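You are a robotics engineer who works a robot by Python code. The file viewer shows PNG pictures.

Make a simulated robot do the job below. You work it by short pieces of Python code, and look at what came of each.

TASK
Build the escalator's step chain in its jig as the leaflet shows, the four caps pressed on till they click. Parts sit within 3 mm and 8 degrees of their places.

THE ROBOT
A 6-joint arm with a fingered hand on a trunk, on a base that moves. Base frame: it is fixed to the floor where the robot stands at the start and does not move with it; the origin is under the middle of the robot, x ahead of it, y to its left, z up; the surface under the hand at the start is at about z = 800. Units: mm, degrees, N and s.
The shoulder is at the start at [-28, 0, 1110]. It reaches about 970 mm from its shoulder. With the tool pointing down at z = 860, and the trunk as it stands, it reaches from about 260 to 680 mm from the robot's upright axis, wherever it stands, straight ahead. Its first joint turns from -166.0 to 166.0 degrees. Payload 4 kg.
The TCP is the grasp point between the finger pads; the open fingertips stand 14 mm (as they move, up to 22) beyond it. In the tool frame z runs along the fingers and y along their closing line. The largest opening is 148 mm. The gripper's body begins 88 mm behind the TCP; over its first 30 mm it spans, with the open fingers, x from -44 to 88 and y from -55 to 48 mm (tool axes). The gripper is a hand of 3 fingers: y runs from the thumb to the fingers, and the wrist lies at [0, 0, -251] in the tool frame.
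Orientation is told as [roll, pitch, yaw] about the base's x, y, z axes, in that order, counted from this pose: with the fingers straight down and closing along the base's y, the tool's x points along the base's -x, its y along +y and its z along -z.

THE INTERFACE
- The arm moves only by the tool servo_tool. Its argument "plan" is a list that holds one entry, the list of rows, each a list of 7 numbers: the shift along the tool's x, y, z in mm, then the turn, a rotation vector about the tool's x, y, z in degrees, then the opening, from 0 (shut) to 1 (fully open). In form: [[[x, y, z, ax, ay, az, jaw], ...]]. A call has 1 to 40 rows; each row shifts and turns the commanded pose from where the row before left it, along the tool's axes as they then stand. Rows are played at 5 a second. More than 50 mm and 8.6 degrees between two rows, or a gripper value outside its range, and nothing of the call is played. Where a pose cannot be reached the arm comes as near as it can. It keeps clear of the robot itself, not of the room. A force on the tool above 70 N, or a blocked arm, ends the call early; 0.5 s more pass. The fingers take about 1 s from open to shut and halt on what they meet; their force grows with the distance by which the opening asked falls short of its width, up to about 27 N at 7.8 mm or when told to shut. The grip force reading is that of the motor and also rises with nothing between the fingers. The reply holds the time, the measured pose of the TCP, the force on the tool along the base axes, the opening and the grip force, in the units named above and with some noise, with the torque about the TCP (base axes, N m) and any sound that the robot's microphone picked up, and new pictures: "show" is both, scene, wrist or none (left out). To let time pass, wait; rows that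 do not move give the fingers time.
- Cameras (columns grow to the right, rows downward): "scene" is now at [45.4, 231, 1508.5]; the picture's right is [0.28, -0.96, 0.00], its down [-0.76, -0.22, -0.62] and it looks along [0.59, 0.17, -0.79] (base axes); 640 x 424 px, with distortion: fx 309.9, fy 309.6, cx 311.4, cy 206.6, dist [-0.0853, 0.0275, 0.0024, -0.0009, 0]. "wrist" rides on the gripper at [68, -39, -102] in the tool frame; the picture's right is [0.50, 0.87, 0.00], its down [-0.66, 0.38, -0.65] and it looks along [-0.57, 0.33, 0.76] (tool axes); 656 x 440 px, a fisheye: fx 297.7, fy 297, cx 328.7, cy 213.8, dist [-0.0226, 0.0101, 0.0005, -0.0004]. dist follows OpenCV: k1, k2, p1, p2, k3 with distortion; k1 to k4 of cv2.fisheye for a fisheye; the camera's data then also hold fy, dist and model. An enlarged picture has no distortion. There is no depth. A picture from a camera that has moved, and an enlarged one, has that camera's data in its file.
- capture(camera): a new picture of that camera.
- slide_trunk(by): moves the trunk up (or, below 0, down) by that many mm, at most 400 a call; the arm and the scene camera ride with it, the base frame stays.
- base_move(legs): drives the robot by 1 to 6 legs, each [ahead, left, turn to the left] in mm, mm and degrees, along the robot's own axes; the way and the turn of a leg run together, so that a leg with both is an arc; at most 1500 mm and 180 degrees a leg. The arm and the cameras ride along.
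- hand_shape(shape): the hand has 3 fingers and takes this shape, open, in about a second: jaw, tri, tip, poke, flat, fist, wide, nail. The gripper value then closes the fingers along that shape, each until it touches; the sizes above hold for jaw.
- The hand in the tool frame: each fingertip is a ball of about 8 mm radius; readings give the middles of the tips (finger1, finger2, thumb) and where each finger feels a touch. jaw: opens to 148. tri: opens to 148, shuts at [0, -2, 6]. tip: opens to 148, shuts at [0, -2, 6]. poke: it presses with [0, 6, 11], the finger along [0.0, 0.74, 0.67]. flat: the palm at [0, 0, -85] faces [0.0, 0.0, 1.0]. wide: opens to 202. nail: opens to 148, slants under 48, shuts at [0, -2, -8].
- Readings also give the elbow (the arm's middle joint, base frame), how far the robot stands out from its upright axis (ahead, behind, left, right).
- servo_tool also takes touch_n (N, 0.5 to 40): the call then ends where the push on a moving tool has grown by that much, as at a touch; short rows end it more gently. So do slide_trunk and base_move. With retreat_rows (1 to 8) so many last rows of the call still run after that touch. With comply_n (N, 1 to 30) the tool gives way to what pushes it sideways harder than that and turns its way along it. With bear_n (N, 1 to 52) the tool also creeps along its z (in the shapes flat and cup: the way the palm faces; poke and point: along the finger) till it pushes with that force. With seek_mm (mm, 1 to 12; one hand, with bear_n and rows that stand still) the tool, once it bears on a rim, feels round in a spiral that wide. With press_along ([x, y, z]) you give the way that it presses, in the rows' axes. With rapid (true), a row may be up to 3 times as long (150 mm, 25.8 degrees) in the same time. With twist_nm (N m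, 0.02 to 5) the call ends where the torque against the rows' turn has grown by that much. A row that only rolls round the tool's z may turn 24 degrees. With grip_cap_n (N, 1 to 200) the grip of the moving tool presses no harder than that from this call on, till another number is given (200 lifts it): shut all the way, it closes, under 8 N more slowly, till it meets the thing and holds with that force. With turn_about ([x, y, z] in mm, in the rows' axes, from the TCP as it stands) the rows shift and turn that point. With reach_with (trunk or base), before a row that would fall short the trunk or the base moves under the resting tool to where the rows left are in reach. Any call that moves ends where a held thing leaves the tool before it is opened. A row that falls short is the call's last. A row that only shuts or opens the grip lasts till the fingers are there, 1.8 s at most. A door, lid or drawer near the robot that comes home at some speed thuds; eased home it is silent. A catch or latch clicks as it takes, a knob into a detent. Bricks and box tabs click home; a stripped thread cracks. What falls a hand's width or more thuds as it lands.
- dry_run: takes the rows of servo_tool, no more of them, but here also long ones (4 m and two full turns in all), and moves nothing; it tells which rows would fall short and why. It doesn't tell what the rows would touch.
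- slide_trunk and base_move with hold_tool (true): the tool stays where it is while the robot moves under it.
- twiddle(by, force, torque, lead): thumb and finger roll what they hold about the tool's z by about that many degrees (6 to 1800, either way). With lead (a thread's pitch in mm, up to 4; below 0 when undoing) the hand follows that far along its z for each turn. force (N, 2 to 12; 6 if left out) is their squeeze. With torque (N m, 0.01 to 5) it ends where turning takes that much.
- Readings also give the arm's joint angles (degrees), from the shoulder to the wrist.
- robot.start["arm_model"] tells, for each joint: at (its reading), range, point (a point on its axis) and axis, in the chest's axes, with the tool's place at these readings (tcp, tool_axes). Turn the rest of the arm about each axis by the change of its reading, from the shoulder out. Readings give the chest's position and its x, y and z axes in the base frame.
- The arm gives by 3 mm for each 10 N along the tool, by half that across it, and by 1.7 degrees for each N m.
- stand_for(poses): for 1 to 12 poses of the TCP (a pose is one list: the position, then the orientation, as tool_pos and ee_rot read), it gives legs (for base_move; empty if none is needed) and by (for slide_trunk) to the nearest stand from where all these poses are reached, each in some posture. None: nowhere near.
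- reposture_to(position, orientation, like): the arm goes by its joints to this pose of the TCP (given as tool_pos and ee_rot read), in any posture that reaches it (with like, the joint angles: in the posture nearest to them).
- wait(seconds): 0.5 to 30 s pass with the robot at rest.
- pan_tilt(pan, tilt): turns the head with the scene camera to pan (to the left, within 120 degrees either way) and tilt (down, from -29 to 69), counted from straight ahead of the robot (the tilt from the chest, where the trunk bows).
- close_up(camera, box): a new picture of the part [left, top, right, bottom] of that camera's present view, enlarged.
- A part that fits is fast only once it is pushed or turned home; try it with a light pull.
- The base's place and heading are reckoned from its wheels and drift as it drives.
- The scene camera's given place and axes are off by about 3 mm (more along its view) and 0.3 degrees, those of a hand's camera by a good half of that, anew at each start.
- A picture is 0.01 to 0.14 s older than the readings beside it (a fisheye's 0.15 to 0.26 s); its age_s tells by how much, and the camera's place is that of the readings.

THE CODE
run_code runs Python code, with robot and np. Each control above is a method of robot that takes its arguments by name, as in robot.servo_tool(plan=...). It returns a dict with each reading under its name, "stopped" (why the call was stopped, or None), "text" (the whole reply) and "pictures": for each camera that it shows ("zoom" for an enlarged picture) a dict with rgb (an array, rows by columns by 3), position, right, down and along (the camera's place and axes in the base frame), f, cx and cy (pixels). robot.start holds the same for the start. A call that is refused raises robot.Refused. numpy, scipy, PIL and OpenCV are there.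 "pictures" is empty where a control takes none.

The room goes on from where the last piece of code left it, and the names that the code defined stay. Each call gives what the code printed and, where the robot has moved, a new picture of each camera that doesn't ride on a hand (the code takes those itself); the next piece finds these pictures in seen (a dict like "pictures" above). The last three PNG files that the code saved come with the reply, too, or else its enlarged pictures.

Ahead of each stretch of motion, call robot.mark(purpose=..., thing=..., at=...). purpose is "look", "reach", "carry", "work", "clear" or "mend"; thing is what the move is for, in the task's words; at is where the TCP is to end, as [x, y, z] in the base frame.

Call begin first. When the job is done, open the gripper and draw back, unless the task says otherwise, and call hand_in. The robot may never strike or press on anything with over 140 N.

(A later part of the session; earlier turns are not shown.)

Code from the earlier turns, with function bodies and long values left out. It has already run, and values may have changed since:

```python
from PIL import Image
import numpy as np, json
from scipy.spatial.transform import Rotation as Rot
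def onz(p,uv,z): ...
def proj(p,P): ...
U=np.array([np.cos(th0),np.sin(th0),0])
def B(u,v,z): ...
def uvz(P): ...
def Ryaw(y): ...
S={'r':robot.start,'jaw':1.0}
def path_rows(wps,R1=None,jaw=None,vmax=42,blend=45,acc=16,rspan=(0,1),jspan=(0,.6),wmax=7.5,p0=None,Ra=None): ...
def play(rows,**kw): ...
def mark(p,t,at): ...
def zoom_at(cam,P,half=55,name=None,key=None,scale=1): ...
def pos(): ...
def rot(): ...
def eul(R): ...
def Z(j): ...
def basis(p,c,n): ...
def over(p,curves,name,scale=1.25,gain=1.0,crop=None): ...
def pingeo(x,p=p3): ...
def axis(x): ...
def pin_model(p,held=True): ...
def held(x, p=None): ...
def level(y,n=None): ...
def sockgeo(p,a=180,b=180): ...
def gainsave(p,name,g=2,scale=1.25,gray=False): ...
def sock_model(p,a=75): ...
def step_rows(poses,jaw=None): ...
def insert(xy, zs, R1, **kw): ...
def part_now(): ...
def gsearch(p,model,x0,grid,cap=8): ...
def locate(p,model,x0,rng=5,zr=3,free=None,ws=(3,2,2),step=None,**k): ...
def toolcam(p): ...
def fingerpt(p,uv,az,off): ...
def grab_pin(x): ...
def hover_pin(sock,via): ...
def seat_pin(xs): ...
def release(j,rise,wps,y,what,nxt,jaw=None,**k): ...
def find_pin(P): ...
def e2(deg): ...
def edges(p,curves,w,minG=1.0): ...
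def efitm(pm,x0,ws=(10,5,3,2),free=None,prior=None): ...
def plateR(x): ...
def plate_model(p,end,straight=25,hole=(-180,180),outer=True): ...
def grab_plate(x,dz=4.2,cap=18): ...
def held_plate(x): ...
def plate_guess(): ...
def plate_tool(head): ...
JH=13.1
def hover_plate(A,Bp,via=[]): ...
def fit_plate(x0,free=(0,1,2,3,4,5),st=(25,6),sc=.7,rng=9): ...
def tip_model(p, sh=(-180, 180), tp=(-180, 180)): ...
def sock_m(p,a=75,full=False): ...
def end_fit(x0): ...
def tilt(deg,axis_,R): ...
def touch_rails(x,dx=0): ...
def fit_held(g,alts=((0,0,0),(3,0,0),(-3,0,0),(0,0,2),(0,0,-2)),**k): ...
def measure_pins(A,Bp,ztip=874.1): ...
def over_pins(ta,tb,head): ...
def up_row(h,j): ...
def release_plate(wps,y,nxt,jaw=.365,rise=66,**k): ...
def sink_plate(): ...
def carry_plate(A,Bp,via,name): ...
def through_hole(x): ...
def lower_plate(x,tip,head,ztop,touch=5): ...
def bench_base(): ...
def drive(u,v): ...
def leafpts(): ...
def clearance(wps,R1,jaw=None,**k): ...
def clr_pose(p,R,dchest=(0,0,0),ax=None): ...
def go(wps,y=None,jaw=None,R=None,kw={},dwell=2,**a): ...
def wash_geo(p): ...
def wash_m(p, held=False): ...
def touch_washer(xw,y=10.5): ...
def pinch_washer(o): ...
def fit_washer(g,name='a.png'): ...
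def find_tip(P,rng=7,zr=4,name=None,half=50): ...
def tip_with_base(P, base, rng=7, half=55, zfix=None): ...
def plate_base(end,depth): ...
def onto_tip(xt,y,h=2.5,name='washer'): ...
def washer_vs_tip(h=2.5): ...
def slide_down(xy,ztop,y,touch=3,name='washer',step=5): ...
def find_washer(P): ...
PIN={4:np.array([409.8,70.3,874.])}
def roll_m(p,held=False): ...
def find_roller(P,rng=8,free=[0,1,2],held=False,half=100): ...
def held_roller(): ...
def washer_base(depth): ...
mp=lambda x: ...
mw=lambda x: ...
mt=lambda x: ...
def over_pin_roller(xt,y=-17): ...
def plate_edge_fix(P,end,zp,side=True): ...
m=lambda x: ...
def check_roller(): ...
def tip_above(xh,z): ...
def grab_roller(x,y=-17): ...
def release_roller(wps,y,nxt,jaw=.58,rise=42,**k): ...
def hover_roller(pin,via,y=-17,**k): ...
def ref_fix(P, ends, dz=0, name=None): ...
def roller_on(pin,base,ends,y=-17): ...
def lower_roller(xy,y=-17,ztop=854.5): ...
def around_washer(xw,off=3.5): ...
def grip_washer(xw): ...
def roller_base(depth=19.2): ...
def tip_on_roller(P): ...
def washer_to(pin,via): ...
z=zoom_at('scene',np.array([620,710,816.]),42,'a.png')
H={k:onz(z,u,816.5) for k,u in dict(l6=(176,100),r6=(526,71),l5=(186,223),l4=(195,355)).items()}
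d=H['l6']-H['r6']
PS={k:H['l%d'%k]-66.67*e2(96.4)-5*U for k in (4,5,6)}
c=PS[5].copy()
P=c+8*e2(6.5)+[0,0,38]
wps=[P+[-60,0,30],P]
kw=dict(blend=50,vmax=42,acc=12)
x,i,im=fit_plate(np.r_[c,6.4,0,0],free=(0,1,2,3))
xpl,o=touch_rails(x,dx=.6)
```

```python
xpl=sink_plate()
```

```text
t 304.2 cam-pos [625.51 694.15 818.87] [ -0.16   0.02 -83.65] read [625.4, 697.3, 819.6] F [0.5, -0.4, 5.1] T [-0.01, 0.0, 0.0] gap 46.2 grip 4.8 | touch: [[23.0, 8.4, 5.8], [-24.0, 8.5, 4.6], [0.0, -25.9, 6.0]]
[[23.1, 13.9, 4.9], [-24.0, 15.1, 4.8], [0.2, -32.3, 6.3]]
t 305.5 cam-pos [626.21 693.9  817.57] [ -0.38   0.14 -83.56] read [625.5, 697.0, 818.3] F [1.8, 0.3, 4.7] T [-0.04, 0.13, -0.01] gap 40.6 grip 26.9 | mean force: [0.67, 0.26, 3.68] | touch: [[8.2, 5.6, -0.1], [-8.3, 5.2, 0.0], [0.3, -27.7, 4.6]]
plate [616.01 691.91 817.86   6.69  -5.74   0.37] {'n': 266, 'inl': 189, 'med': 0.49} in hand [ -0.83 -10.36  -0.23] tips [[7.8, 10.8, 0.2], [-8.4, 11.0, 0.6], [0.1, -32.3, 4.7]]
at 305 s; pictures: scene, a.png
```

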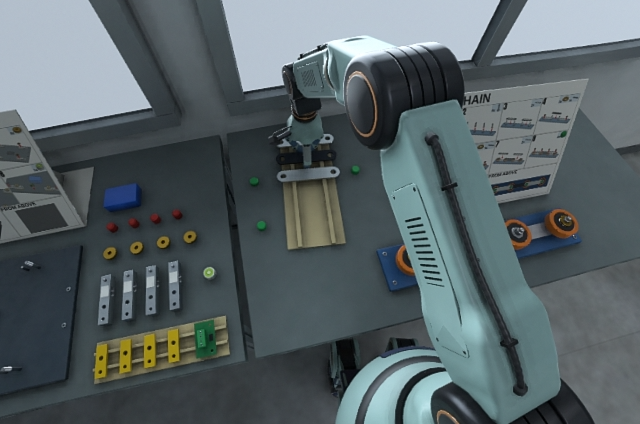

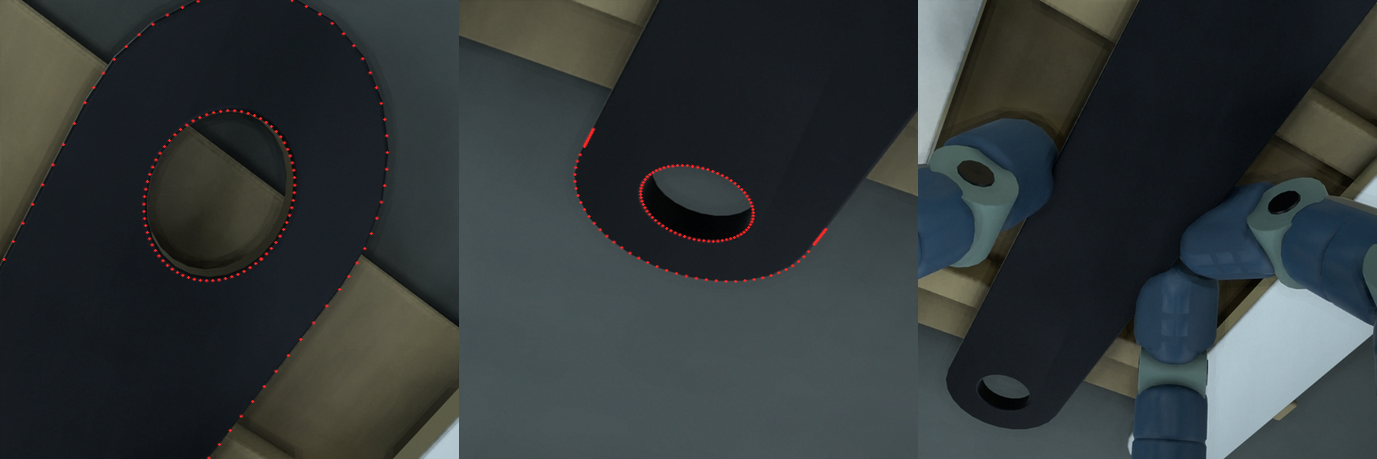

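```python
via=[B(560,515,895),B(470,430,912),B(462,250,910)]
R1=plate_tool(JH);c=(PIN[2]+PIN[3])/2+24*e2(JH);c[2]=893;tgt=c-R1@S['ho'];print(uvz(tgt),eul(R1))
o=clearance([pos()+[0,0,45]]+via+[tgt],R1,vmax=28,acc=7,blend=32,rspan=(.03,.6));assert o[:,:4].min()>10
xpl,ta,tb,head=carry_plate(PIN[2],PIN[3],via,'black plate');print(PIN[2],PIN[3])
```

```text
[448.92 174.87 891.67] [ -6.12  -0.25 -77.12]
rows 26 min forearm, wrist, fingers, camera [157.02  90.33  77.35 164.47] elbow 71.0 133.0
t 311.2 cam-pos [395.97 271.49 887.83] [ -5.7   -0.4  -77.44] read [395.0, 276.0, 890.0] F [0.5, 0.5, -2.0] T [0.02, -0.02, -0.02] gap 40.6 grip 27.4 | mean force: [-0.34, 0.33, -1.83] | touch: [[4.0, 9.6, -1.3], [-3.9, 6.9, -0.9], [0.6, -26.9, 4.9]]
plate [386.17 268.43 888.87  12.34  -3.16   0.33] {'n': 266, 'inl': 196, 'med': 0.42} in hand [ -0.86 -10.28  -0.02] tips [[5.4, 12.4, -1.7], [-5.5, 12.9, -2.4], [-0.2, -30.7, 5.2]]
near tip [347.06 323.07 874.1 ] {'n': 216, 'inl': 74, 'med': 0.78}
far tip [377.85 192.92 874.1 ] {'n': 144, 'inl': 99, 'med': 0.53} 133.7397939282137
tips [347.08 323.11 874.46] [377.77 193.36 874.46] heading 13.308959860569871
[349.28 328.46 874.5 ] [379.5 198.6 874.5]
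at 311 s; pictures: scene, a.png
```

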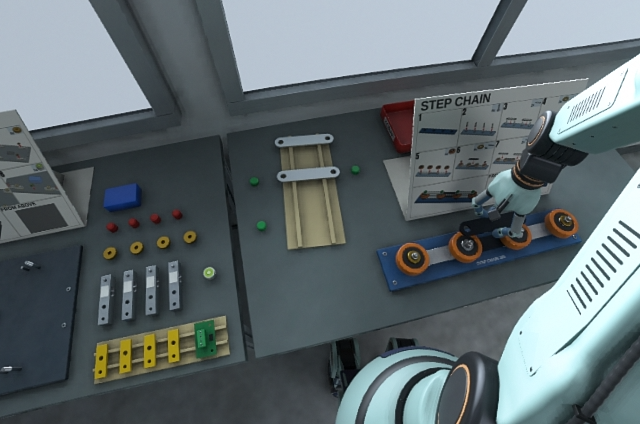

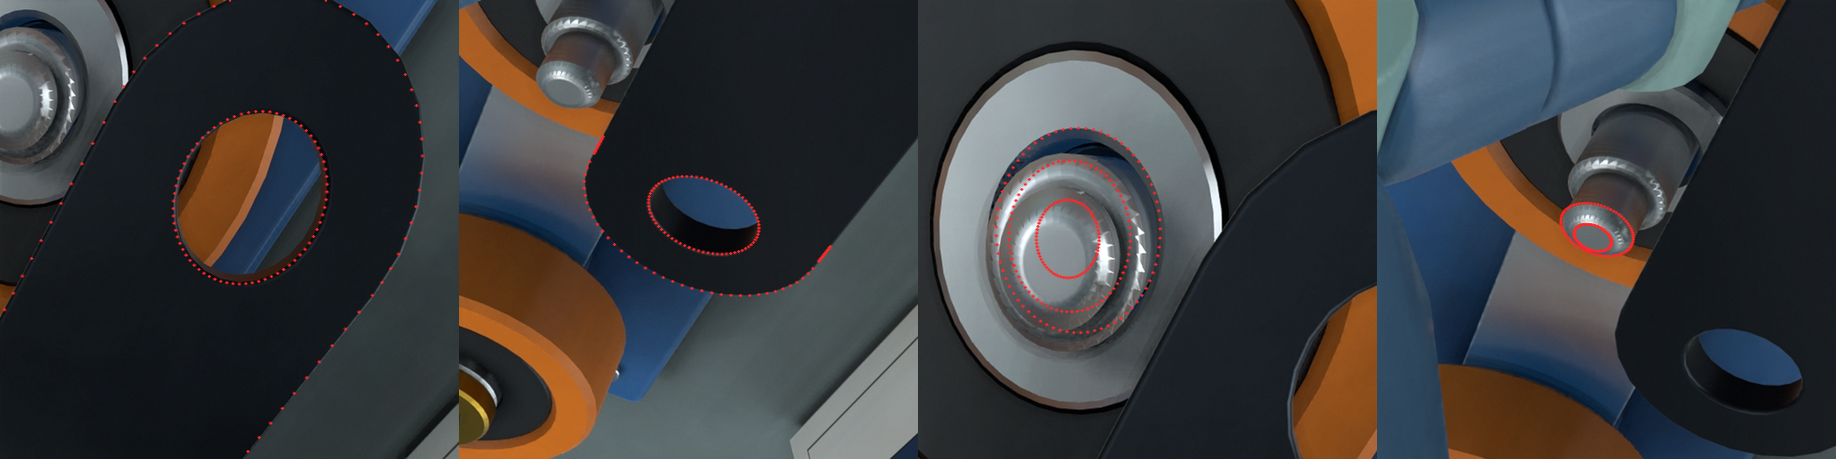

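```python
from scipy.optimize import brentq
def pins2(A,Bp,ztip=874.3):
    za,zb=zoom_at('wrist',np.r_[A[:2],ztip-6],45),zoom_at('wrist',np.r_[Bp[:2],ztip],45)
    mb=tip_model(zb,None);xb,i=locate(zb,mb,np.r_[Bp[:2],ztip],4,0);print('far',xb,i)
    ma=tip_model(za,None);xa,i=locate(za,ma,np.r_[A[:2],ztip],1.5,0);print('near',xa,i)
    def along(P,p,z): o=p['position'];return o+(P-o)*(z-o[2])/(P[2]-o[2])
    z=brentq(lambda z:np.linalg.norm(along(xa,za,z)-along(xb,zb,z))-133.33,ztip-20,ztip+20)
    ta,tb=along(xa,za,z),along(xb,zb,z);d=ta-tb;head=np.degrees(np.arctan2(d[1],d[0]))-90;print('tips',ta,tb,'heading',head)
    Image.fromarray(np.hstack([over(za,tip_model(za)(xa),None,.8,1.3),over(zb,tip_model(zb)(xb),None,.8,1.3)])).save('a.png');return ta,tb,head
za=zoom_at('wrist',np.r_[PIN[2][:2],864.1],45);g=onz(za,(197,366),874.3);print(g)
ta,tb,head=pins2(g,tb)
```

```text
[347.14 321.65 874.3 ]
far [377.76 193.18 874.3 ] {'n': 144, 'inl': 94, 'med': 0.4}
near [347.26 321.29 874.3 ] {'n': 144, 'inl': 78, 'med': 0.56}
tips [347.2  321.12 872.82] [378.07 191.42 872.82] heading 13.389263373481654
at 311 s; pictures: a.png
```

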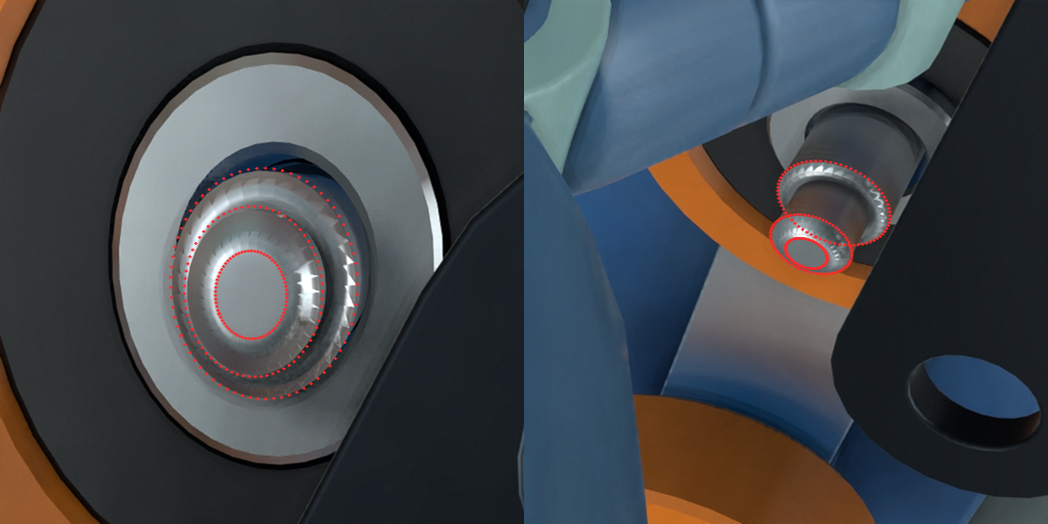

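```python
xpl,xt,i=over_pins(ta,tb,head)
```

```text
t 312.5 cam-pos [373.42 260.42 881.79] [ -9.04  -0.53 -76.07] read [371.5, 262.8, 881.7] F [-0.4, 0.1, -1.0] T [0.06, -0.05, 0.01] gap 40.6 grip 27.3 | mean force: [0.42, -0.64, -1.71] | touch: [[4.1, 8.7, -1.2], [-3.5, 7.9, -1.2], [0.5, -27.2, 5.0]]
plate [363.8  257.18 883.42  13.7    0.55   0.2 ] {'n': 266, 'inl': 194, 'med': 0.39} in hand [ -0.84 -10.25  -0.  ] tips [[5.4, 12.4, -1.7], [-5.5, 12.9, -2.4], [-0.2, -30.7, 5.2]]
tip [348.16 322.67 874.92] {'n': 144, 'inl': 58, 'med': 0.46} hole [348.01 321.95 883.65] off [0.15 0.72]
at 313 s; pictures: scene, b.png
```

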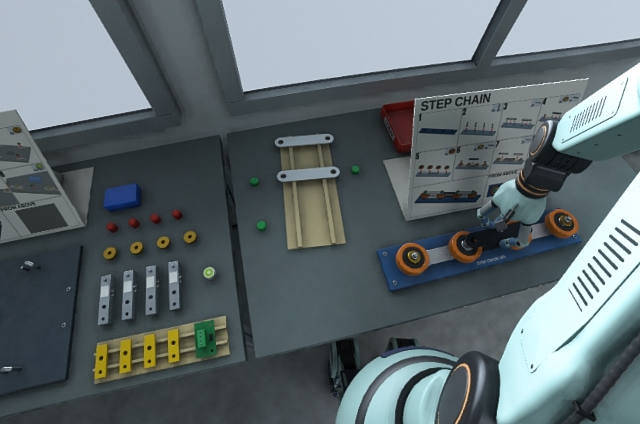

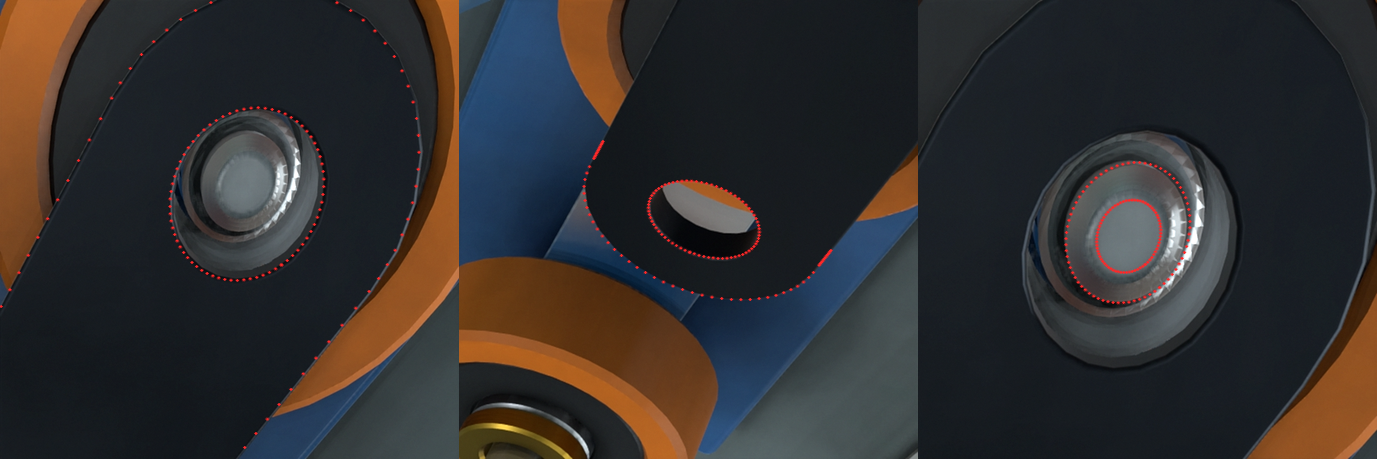

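```python
xpl=lower_plate(xpl,xt,13.35,860)
```

```text
t 314.8 cam-pos [374.08 260.43 856.96] [ -8.53  -0.66 -76.62] read [371.9, 264.0, 859.1] F [0.3, -0.4, 0.5] T [-0.01, 0.02, 0.02] gap 40.8 grip 26.3 | touch: [[3.7, 8.9, -1.2], [-4.2, 8.8, -0.6], [0.7, -27.0, 4.7]] | stopped in row 8: the force on the tool changed by as much as was asked; the commanded pose now lies on the row's line, as far along as the tool got
rows 8
[364.47 257.41 858.92  13.15   0.97  -0.14] {'n': 266, 'inl': 142, 'med': 0.58} [ -0.74 -10.22  -0.44]
at 315 s; pictures: scene, a.png
```

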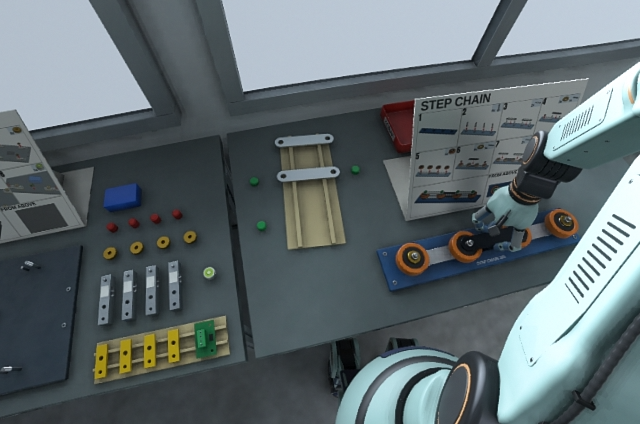

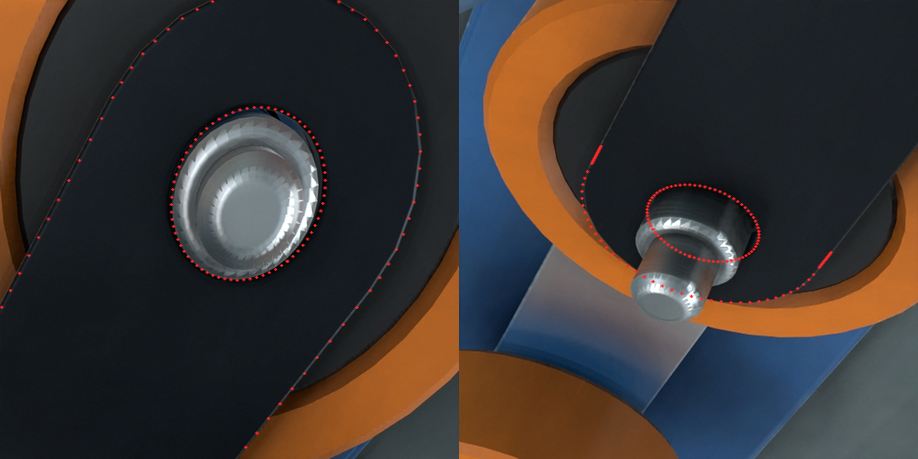

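```python
cb=xpl[:3].copy();ex=e2(103.2)
for k in (1,2,3,4): PIN[k]=np.r_[(cb+ex*133.33*(2.5-k))[:2],873.5]
print(PIN)
c=PS[4].copy();P=c+8*e2(6.5)+[0,0,38];kw=dict(blend=40,vmax=42,acc=11)
wps=[B(460,260,925),B(475,430,915),B(600,520,890),P]
o=clearance([pos()+[0,0,66]]+wps,Ryaw(-83.5),.365,**kw);assert o[:,:4].min()>10
rows=[up_row(1,.2),up_row(2.5,.3),up_row(3,.365)];S['jaw']=.365;p0=pos()+[0,0,6.5]
mark('clear','black plate',p0+[0,0,55]);rows+=path_rows([p0+[0,0,55]]+wps,Ryaw(-83.5),.365,p0=p0,rspan=(.1,.7),**kw)+[Z(.365)]*2
mark('reach','grey plate',P);r=play(rows)
x,i,im=fit_plate(np.r_[c,6.4,0,0],free=(0,1,2,3));print(x,i,x[:3]-c);Image.fromarray(im).save('a.png')
zoom_at('scene',cb,50,'b.png')
```

```text
{4: array([410.14,  62.7 , 873.5 ]), 1: array([318.8 , 452.12, 873.5 ]), 2: array([349.25, 322.31, 873.5 ]), 3: array([379.7, 192.5, 873.5])}
rows 18 min forearm, wrist, fingers, camera [159.3   96.06  73.27 170.45] elbow 88.0 134.0
t 319.4 cam-pos [564.07 687.61 854.27] [  0.29  -0.14 -83.45] read [564.3, 691.0, 855.8] F [0.2, -0.5, 0.6] T [0.0, -0.01, 0.0] gap 55.6 grip 0.0 | mean force: [0.31, 0.05, 0.03]
[559.02 685.18 815.92   6.66   0.     0.  ] {'n': 266, 'inl': 205, 'med': 0.53} [-0.3  -1.02 -0.58]
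at 319 s; pictures: scene, a.png, b.png
```

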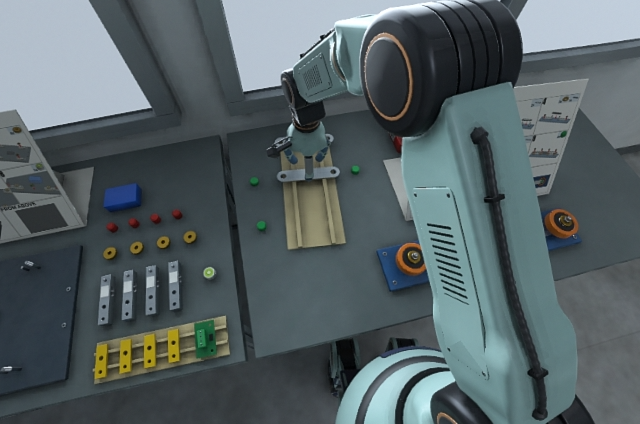

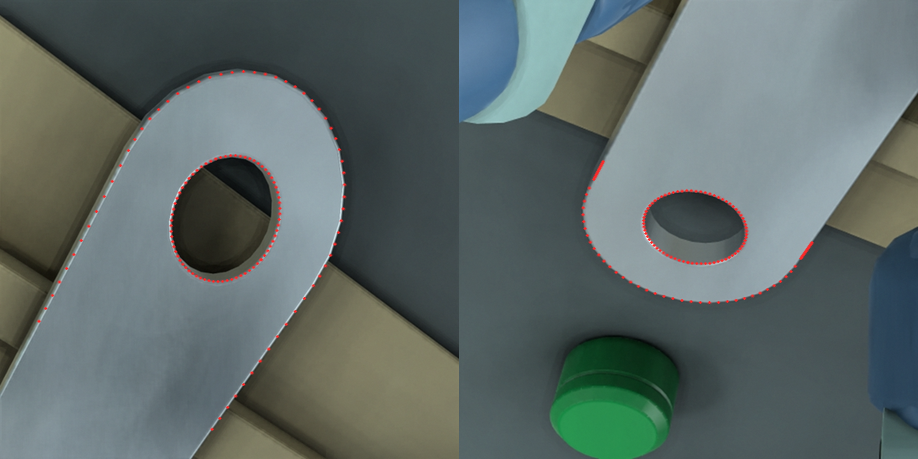

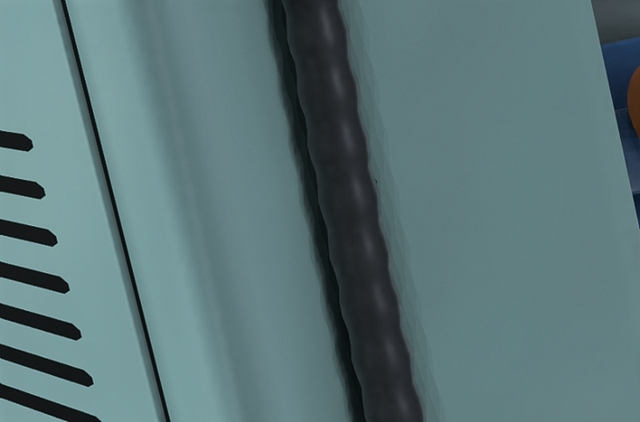

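```python
zc1=zoom_at('wrist',B(692,416,806),30,'c.png')
xpl,o=touch_rails(x,dx=.6);zc2=zoom_at('wrist',B(692,416,806),30,'b.png');q=zoom_at('wrist',pos()+[0,0,-5],130,'a.png')
```

```text
t 321.7 cam-pos [567.44 686.53 824.59] [ -0.21  -0.02 -83.56] read [568.2, 688.5, 825.3] F [-0.8, 0.5, 1.7] T [-0.01, 0.0, 0.02] gap 53.8 grip 0.1 | touch: [[34.8, 14.8, 12.1], [-35.6, 15.3, 12.1], -] | stopped in row 7: the force on the tool changed by as much as was asked; the commanded pose now lies on the row's line, as far along as the tool got
[[29.6, 17.7, 6.0], [-29.2, 17.2, 5.4], [0.3, -34.6, 5.7]]
[558.63 685.99 816.07   6.52   0.     0.  ] {'n': 266, 'inl': 189, 'med': 0.61} [ 0.46 -8.78  8.55]
at 322 s; pictures: scene, c.png, b.png, a.png
```

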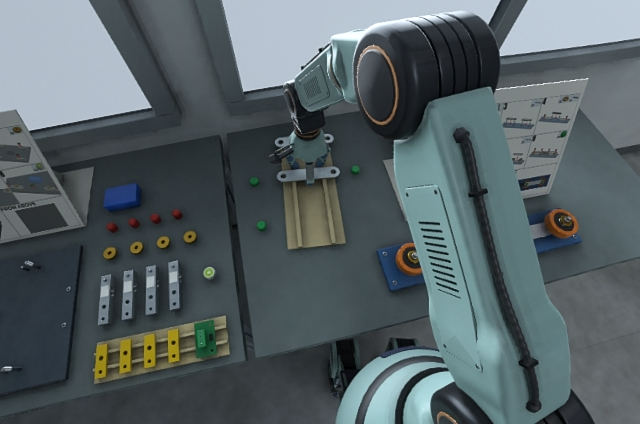

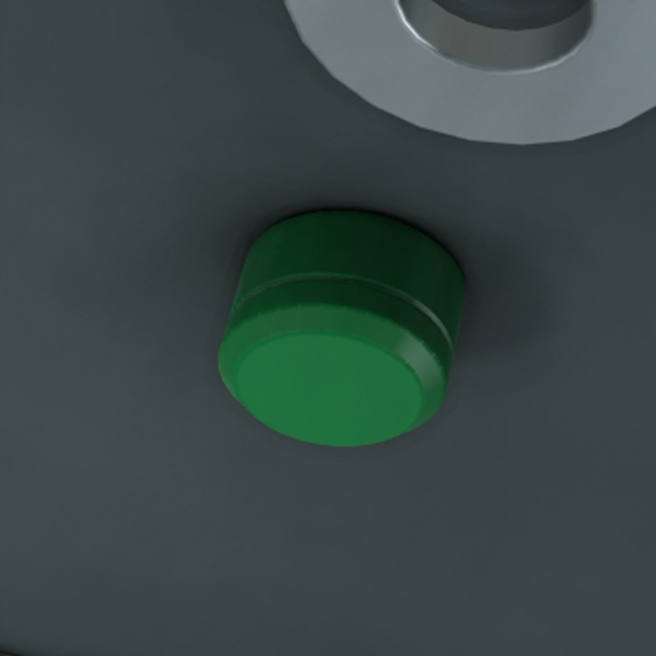

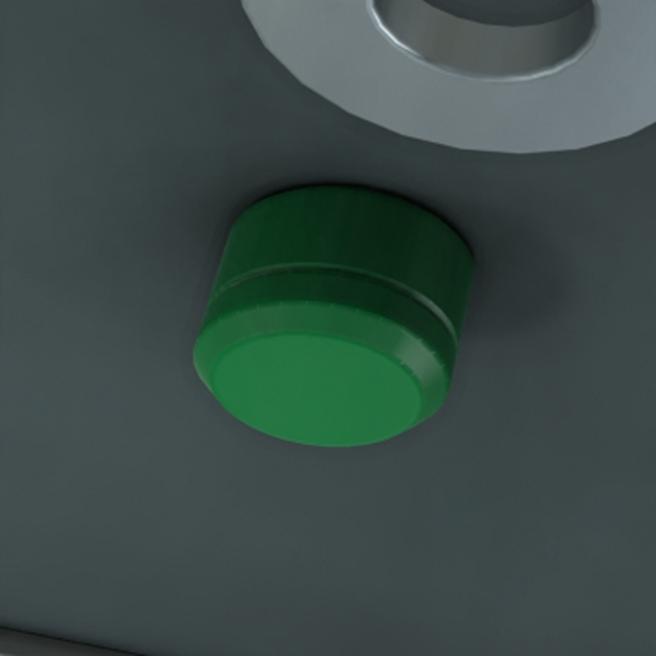

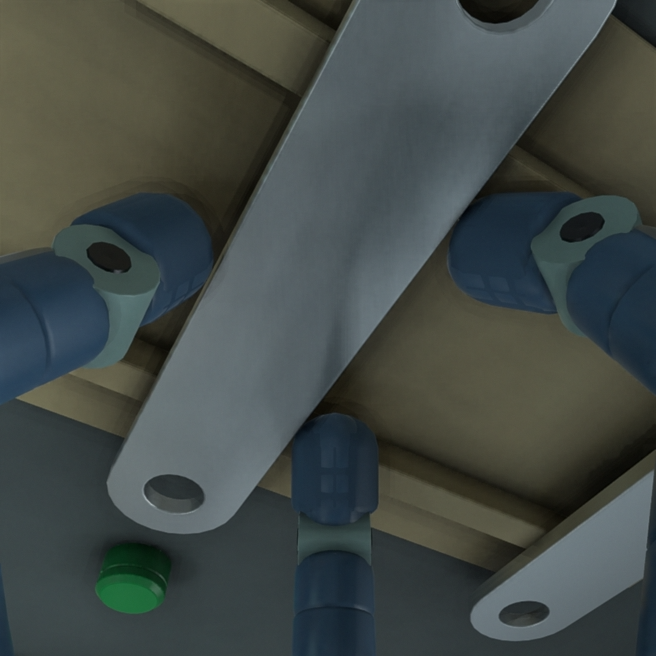

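```python
xpl=sink_plate()
```

```text
t 323.4 cam-pos [566.61 685.29 818.07] [ -0.3   -0.14 -83.47] read [567.5, 689.3, 818.4] F [0.5, -0.7, 3.6] T [0.01, 0.06, 0.02] gap 46.5 grip 4.0 | touch: [[22.5, 7.9, 5.5], [-23.0, 8.4, 4.9], [0.3, -25.6, 4.5]]
[[23.3, 15.6, 4.8], [-23.1, 15.4, 5.1], [0.8, -32.0, 5.2]]
t 324.3 cam-pos [568.07 687.25 817.96] [ -0.41  -0.11 -83.42] read [566.0, 688.5, 818.6] F [-0.1, -0.1, 1.7] T [0.01, 0.09, 0.03] gap 40.7 grip 27.4 | mean force: [0.66, -0.09, 2.61] | touch: [[4.9, 7.8, -0.6], [-4.9, 7.4, -0.8], [0.4, -27.0, 5.1]]
plate [557.32 686.33 819.73   6.53  -6.96  -0.04] {'n': 266, 'inl': 186, 'med': 0.46} in hand [  0.32 -10.79  -1.7 ] tips [[6.3, 12.3, -1.3], [-5.8, 12.4, -0.3], [0.3, -31.1, 4.7]]
at 324 s; pictures: scene, a.png
```

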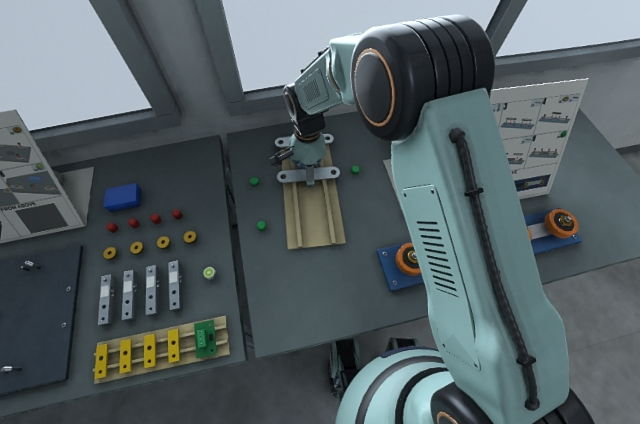

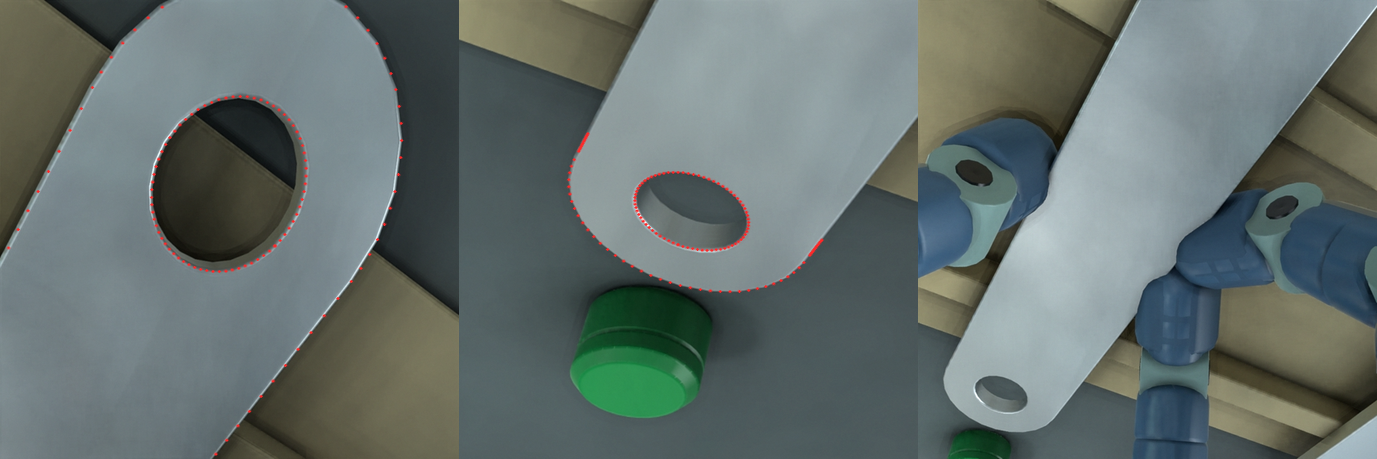

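```python
def carry2(A,Bp,via,name):
    R1=plate_tool(JH)@Rot.from_euler('x',0,degrees=True).as_matrix();c=(A+Bp)/2+24*e2(JH);c[2]=895;tgt=c-R1@S['ho'];kw=dict(vmax=28,acc=7,blend=32,rspan=(.03,.6))
    o=clearance([pos()+[0,0,45]]+via+[tgt],R1,**kw);assert o[:,:4].min()>10
    mark('carry',name,tgt);r=go([pos()+[0,0,45]]+via+[tgt],R=R1,**kw);assert r['stopped'] is None,r['stopped']
    x,i,im=fit_held(plate_guess());held_plate(x);Image.fromarray(im).save('b.png');return x
xpl=carry2(PIN[1],PIN[2],[B(560,515,895),B(470,420,912)],'grey plate')
ta,tb,head=pins2(PIN[1],PIN[2]);print(PIN[1],PIN[2])
```

```text
rows 20 min forearm, wrist, fingers, camera [156.88  92.04  72.11 171.81] elbow 87.0 133.0
t 328.8 cam-pos [368.43 392.97 889.6 ] [ -6.85  -0.02 -76.82] read [367.1, 395.4, 889.9] F [-0.5, -0.5, -2.0] T [0.02, -0.03, -0.06] gap 40.4 grip 26.2 | mean force: [-0.1, -0.19, -1.95] | touch: [[4.7, 8.5, -0.1], [-4.3, 9.1, -0.2], [0.0, -26.6, 4.6]]
plate [358.46 390.99 891.48  13.07  -0.69  -0.13] {'n': 266, 'inl': 180, 'med': 0.47} in hand [  0.34 -10.32  -0.65] tips [[6.3, 12.3, -1.3], [-5.8, 12.4, -0.3], [0.3, -31.1, 4.7]]
far [348.3  322.24 874.3 ] {'n': 144, 'inl': 126, 'med': 0.5}
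near [318.22 451.81 874.3 ] {'n': 144, 'inl': 68, 'med': 0.58}
tips [318.21 451.8  874.02] [348.35 321.93 874.02] heading 13.066317852908114
[318.8  452.12 873.5 ] [349.25 322.31 873.5 ]
at 329 s; pictures: scene, b.png, a.png
```

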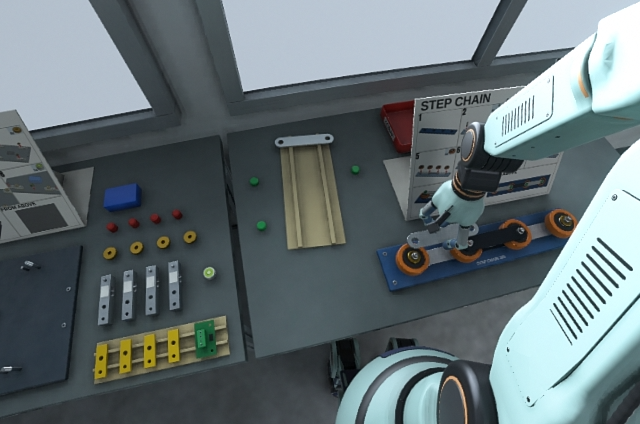

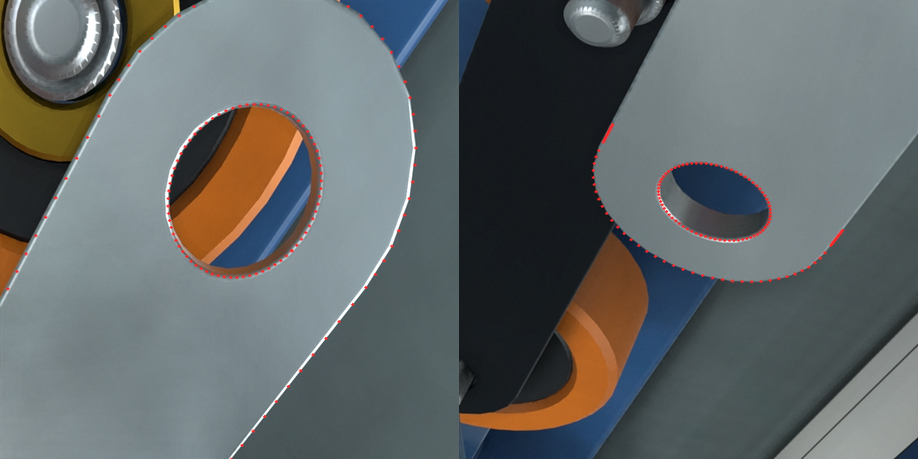

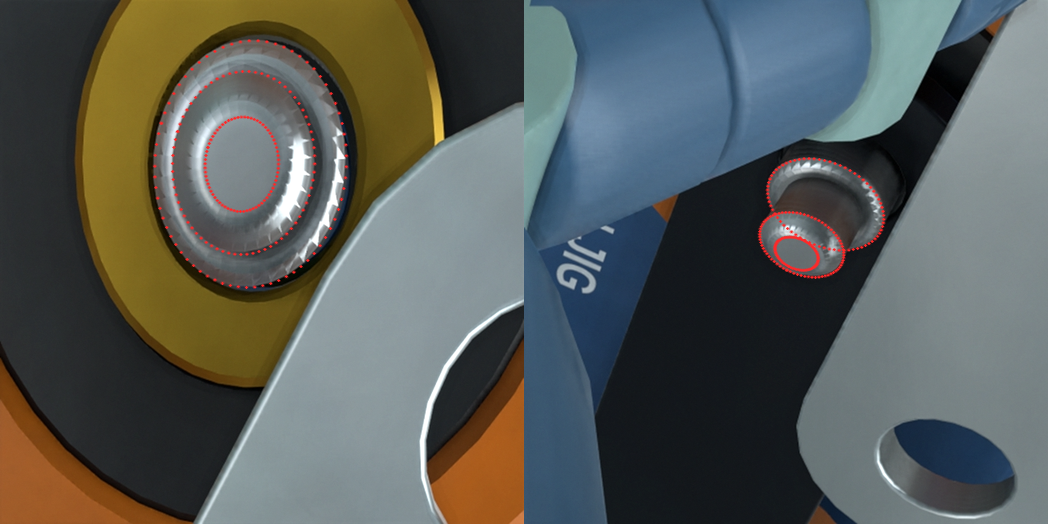

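```python
xpl,xt,i=over_pins(ta,tb,head)
```

```text
t 330.1 cam-pos [341.94 388.74 880.13] [ -7.84   0.25 -76.81] read [340.6, 392.1, 880.4] F [-0.4, 0.1, -2.5] T [0.02, -0.02, 0.0] gap 40.4 grip 26.7 | mean force: [-0.15, 0.27, -2.12] | touch: [[3.4, 9.3, -0.2], [-5.1, 9.1, 0.4], [0.3, -26.4, 5.0]]
plate [332.04 386.73 882.17  13.09   0.22   0.15] {'n': 266, 'inl': 192, 'med': 0.42} in hand [  0.32 -10.28  -0.64] tips [[6.3, 12.3, -1.3], [-5.8, 12.4, -0.3], [0.3, -31.1, 4.7]]
tip [317.46 451.15 873.67] {'n': 144, 'inl': 65, 'med': 0.51} hole [316.93 451.67 882.35] off [ 0.53 -0.52]
at 330 s; pictures: scene, b.png
```

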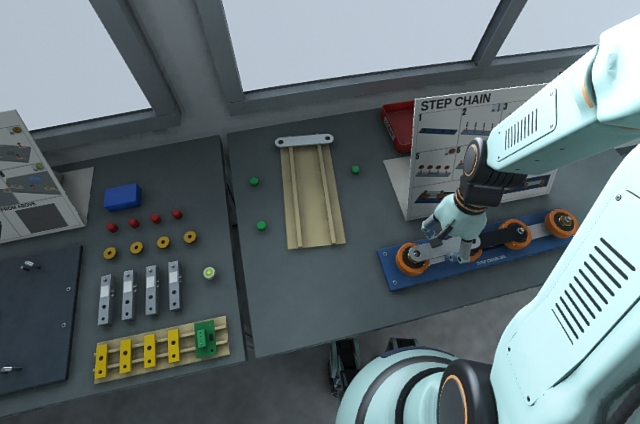

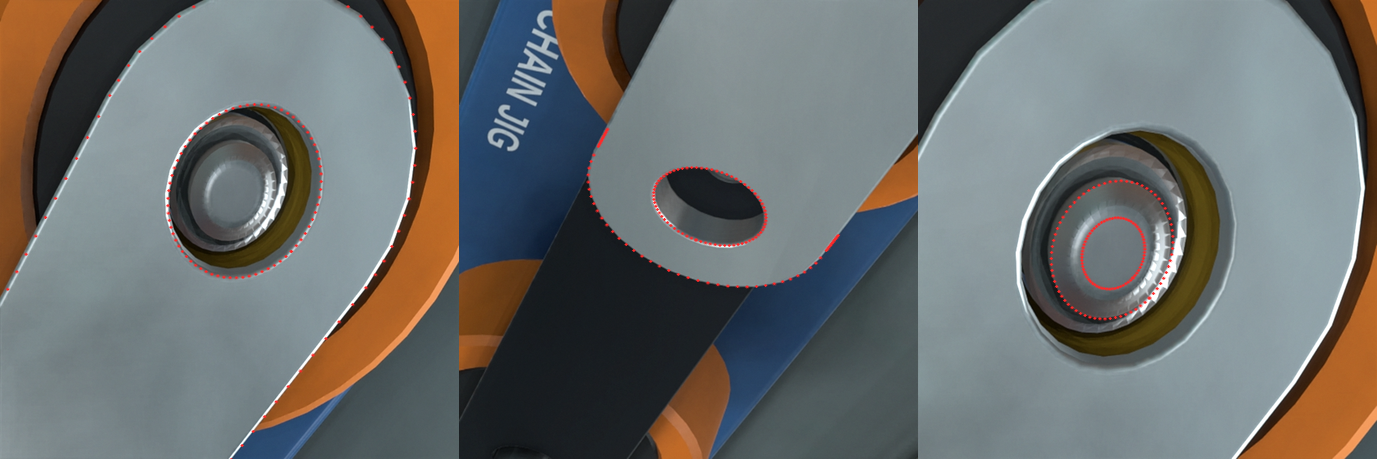

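```python
xpl=lower_plate(xpl,xt,13.1,864.3)
```

```text
t 332.1 cam-pos [343.98 388.36 862.21] [ -7.9    0.16 -76.79] read [341.8, 390.6, 863.6] F [-0.9, 0.9, -0.5] T [0.01, 0.0, -0.04] gap 40.4 grip 27.2 | touch: [[3.7, 9.1, -0.2], [-4.5, 8.2, -0.3], [-0.1, -27.6, 5.7]] | stopped in row 7: the force on the tool changed by as much as was asked; the commanded pose now lies on the row's line, as far along as the tool got
rows 7
[333.97 386.36 864.59  13.04   0.05   0.17] {'n': 266, 'inl': 186, 'med': 0.39} [  0.34 -10.43  -0.95]
at 332 s; pictures: scene, a.png
```

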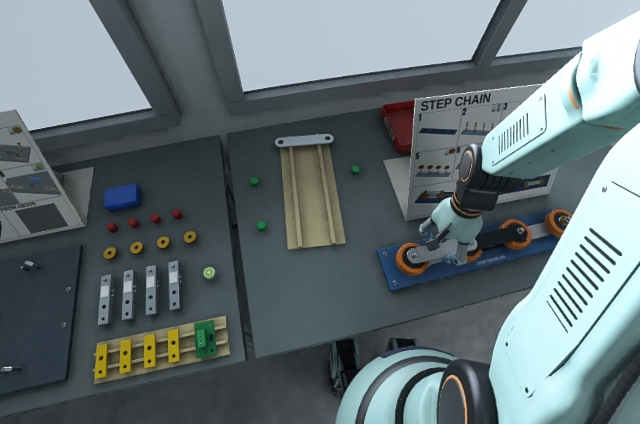

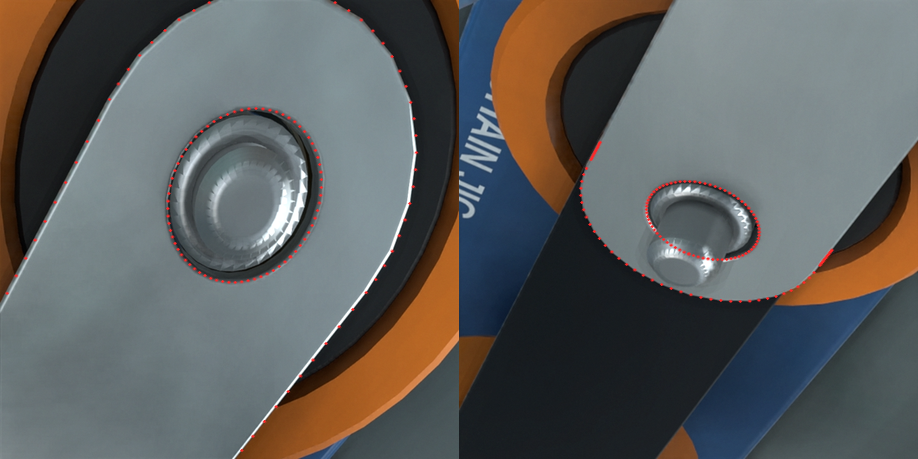

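```python
c=PS[6].copy();P=c+8*e2(6.5)+[0,0,38];kw=dict(blend=45,vmax=42,acc=11)
wps=[B(480,430,918),B(620,515,895),P]
o=clearance([pos()+[0,0,55]]+wps,Ryaw(-83.5),.365,**kw);assert o[:,:4].min()>10
rows=[up_row(1,.2),up_row(2.5,.3),up_row(3,.365)];S['jaw']=.365;p0=pos()+[0,0,6.5]
mark('clear','grey plate',p0+[0,0,48]);rows+=path_rows([p0+[0,0,48]]+wps,Ryaw(-83.5),.365,p0=p0,rspan=(.1,.7),**kw)+[Z(.365)]*2
mark('reach','grey plate',P);r=play(rows)
x,i,im=fit_plate(np.r_[c,6.4,0,0],free=(0,1,2,3));print(x,i,x[:3]-c);Image.fromarray(im).save('a.png')
Image.fromarray(S['w']['rgb']).save('b.png')
```

```text
rows 17 min forearm, wrist, fingers, camera [151.26 103.65  67.19 181.31] elbow 51.0 135.0
t 336.6 cam-pos [679.1  699.58 854.81] [  0.21   0.03 -83.36] read [679.9, 702.4, 855.5] F [-0.1, -0.7, -0.5] T [0.02, 0.02, -0.02] gap 52.6 grip 0.1 | mean force: [0.06, 0.13, 0.29]
[673.39 699.08 816.33   6.59   0.     0.  ] {'n': 266, 'inl': 219, 'med': 0.57} [-0.58 -0.17 -0.17]
at 337 s; pictures: scene, a.png, b.png
```

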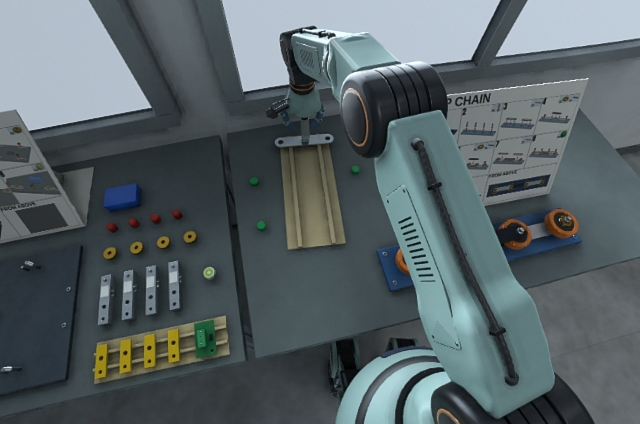

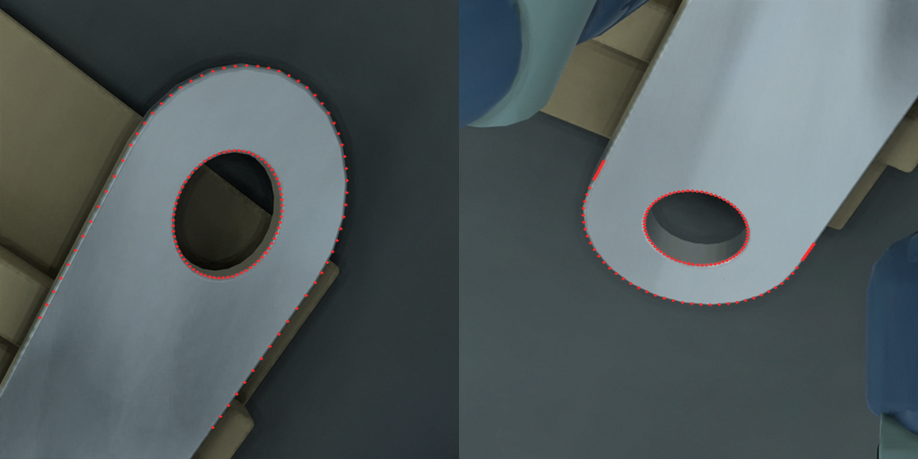

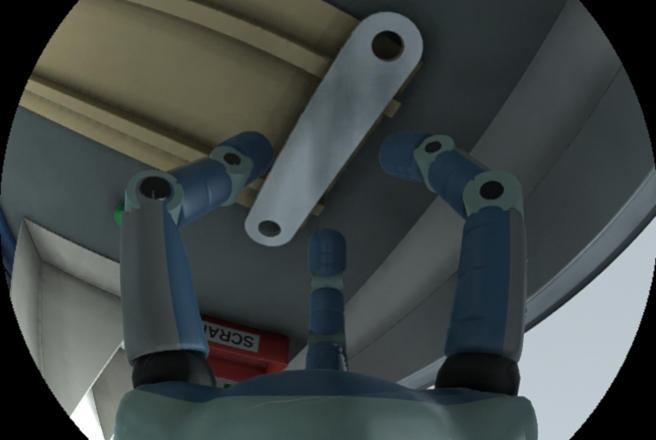

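```python
R1=Ryaw(x[3]-90);c=np.array(x[:3])+7.7*e2(x[3])+(.6-1.0)*e2(x[3]+90);mark('reach','grey plate',c+[0,0,1])
r=play(step_rows([(c+[0,0,h],R1) for h in (32,25,19,14,10.5,8)])+[Z(.365)],touch_n=3.5);print(r['fingertips'])
xpl,i,im=fit_plate(x,free=(0,1,2,3));o=rot().T@(xpl[:3]-pos());print(xpl,i,o);q=zoom_at('wrist',pos()+[0,0,-5],130,'a.png')
```

```text
t 338.4 cam-pos [683.36 700.74 825.5 ] [  0.37   0.12 -83.28] read [681.5, 702.6, 826.2] F [0.7, 0.4, 2.1] T [0.03, 0.0, -0.04] gap 52.7 grip 0.1 | touch: [[33.6, 15.2, 13.0], -, -]
[[29.4, 17.0, 6.2], [-29.8, 17.3, 5.9], [-0.1, -35.6, 6.2]]
[675.16 699.36 815.92   6.62   0.     0.  ] {'n': 266, 'inl': 212, 'med': 0.6} [-0.43 -8.36  9.53]
at 338 s; pictures: scene, a.png
```

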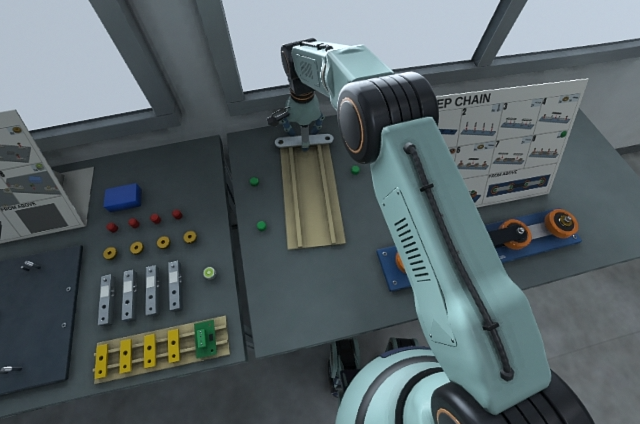

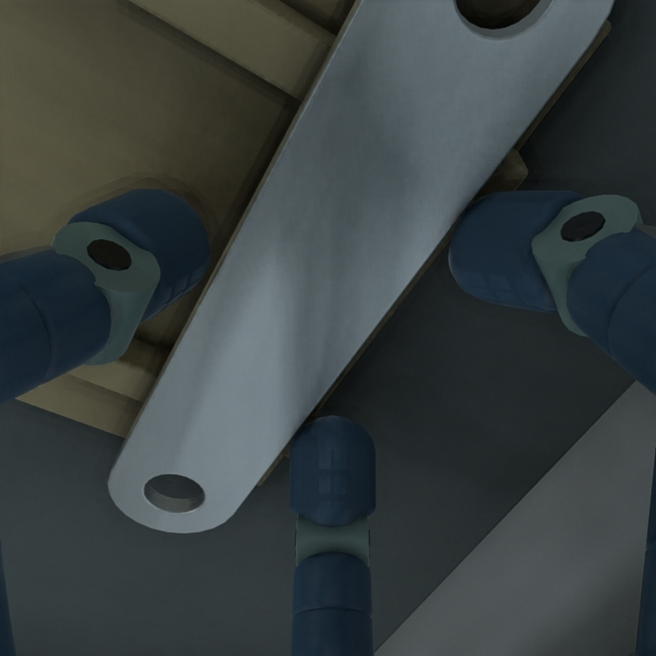

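```python
xpl=sink_plate()
```

```text
t 339.8 cam-pos [683.01 701.64 818.99] [  0.35   0.13 -83.28] read [681.4, 704.2, 819.8] F [-0.6, 0.4, 3.9] T [0.04, 0.03, 0.01] gap 48.5 grip 4.3 | touch: [[22.7, 9.0, 4.9], [-21.8, 9.1, 4.2], [-0.5, -25.2, 5.3]]
[[22.8, 14.6, 5.3], [-22.7, 15.1, 4.5], [0.2, -30.9, 4.4]]
t 340.7 cam-pos [682.45 701.39 818.91] [  0.15   0.07 -83.3 ] read [683.2, 703.7, 819.8] F [-0.9, -0.4, 2.4] T [0.0, 0.1, 0.02] gap 39.7 grip 26.5 | mean force: [-0.03, 0.11, 3.33] | touch: [[4.3, 8.8, -1.6], [-5.0, 8.3, -0.5], [-0.4, -26.0, 5.7]]
plate [672.37 699.06 819.53   6.55  -8.99   0.16] {'n': 266, 'inl': 202, 'med': 0.61} in hand [ -1.14 -10.29  -0.64] tips [[5.0, 13.0, -2.2], [-6.3, 12.1, -1.2], [0.2, -30.9, 4.4]]
at 341 s; pictures: scene, a.png
```

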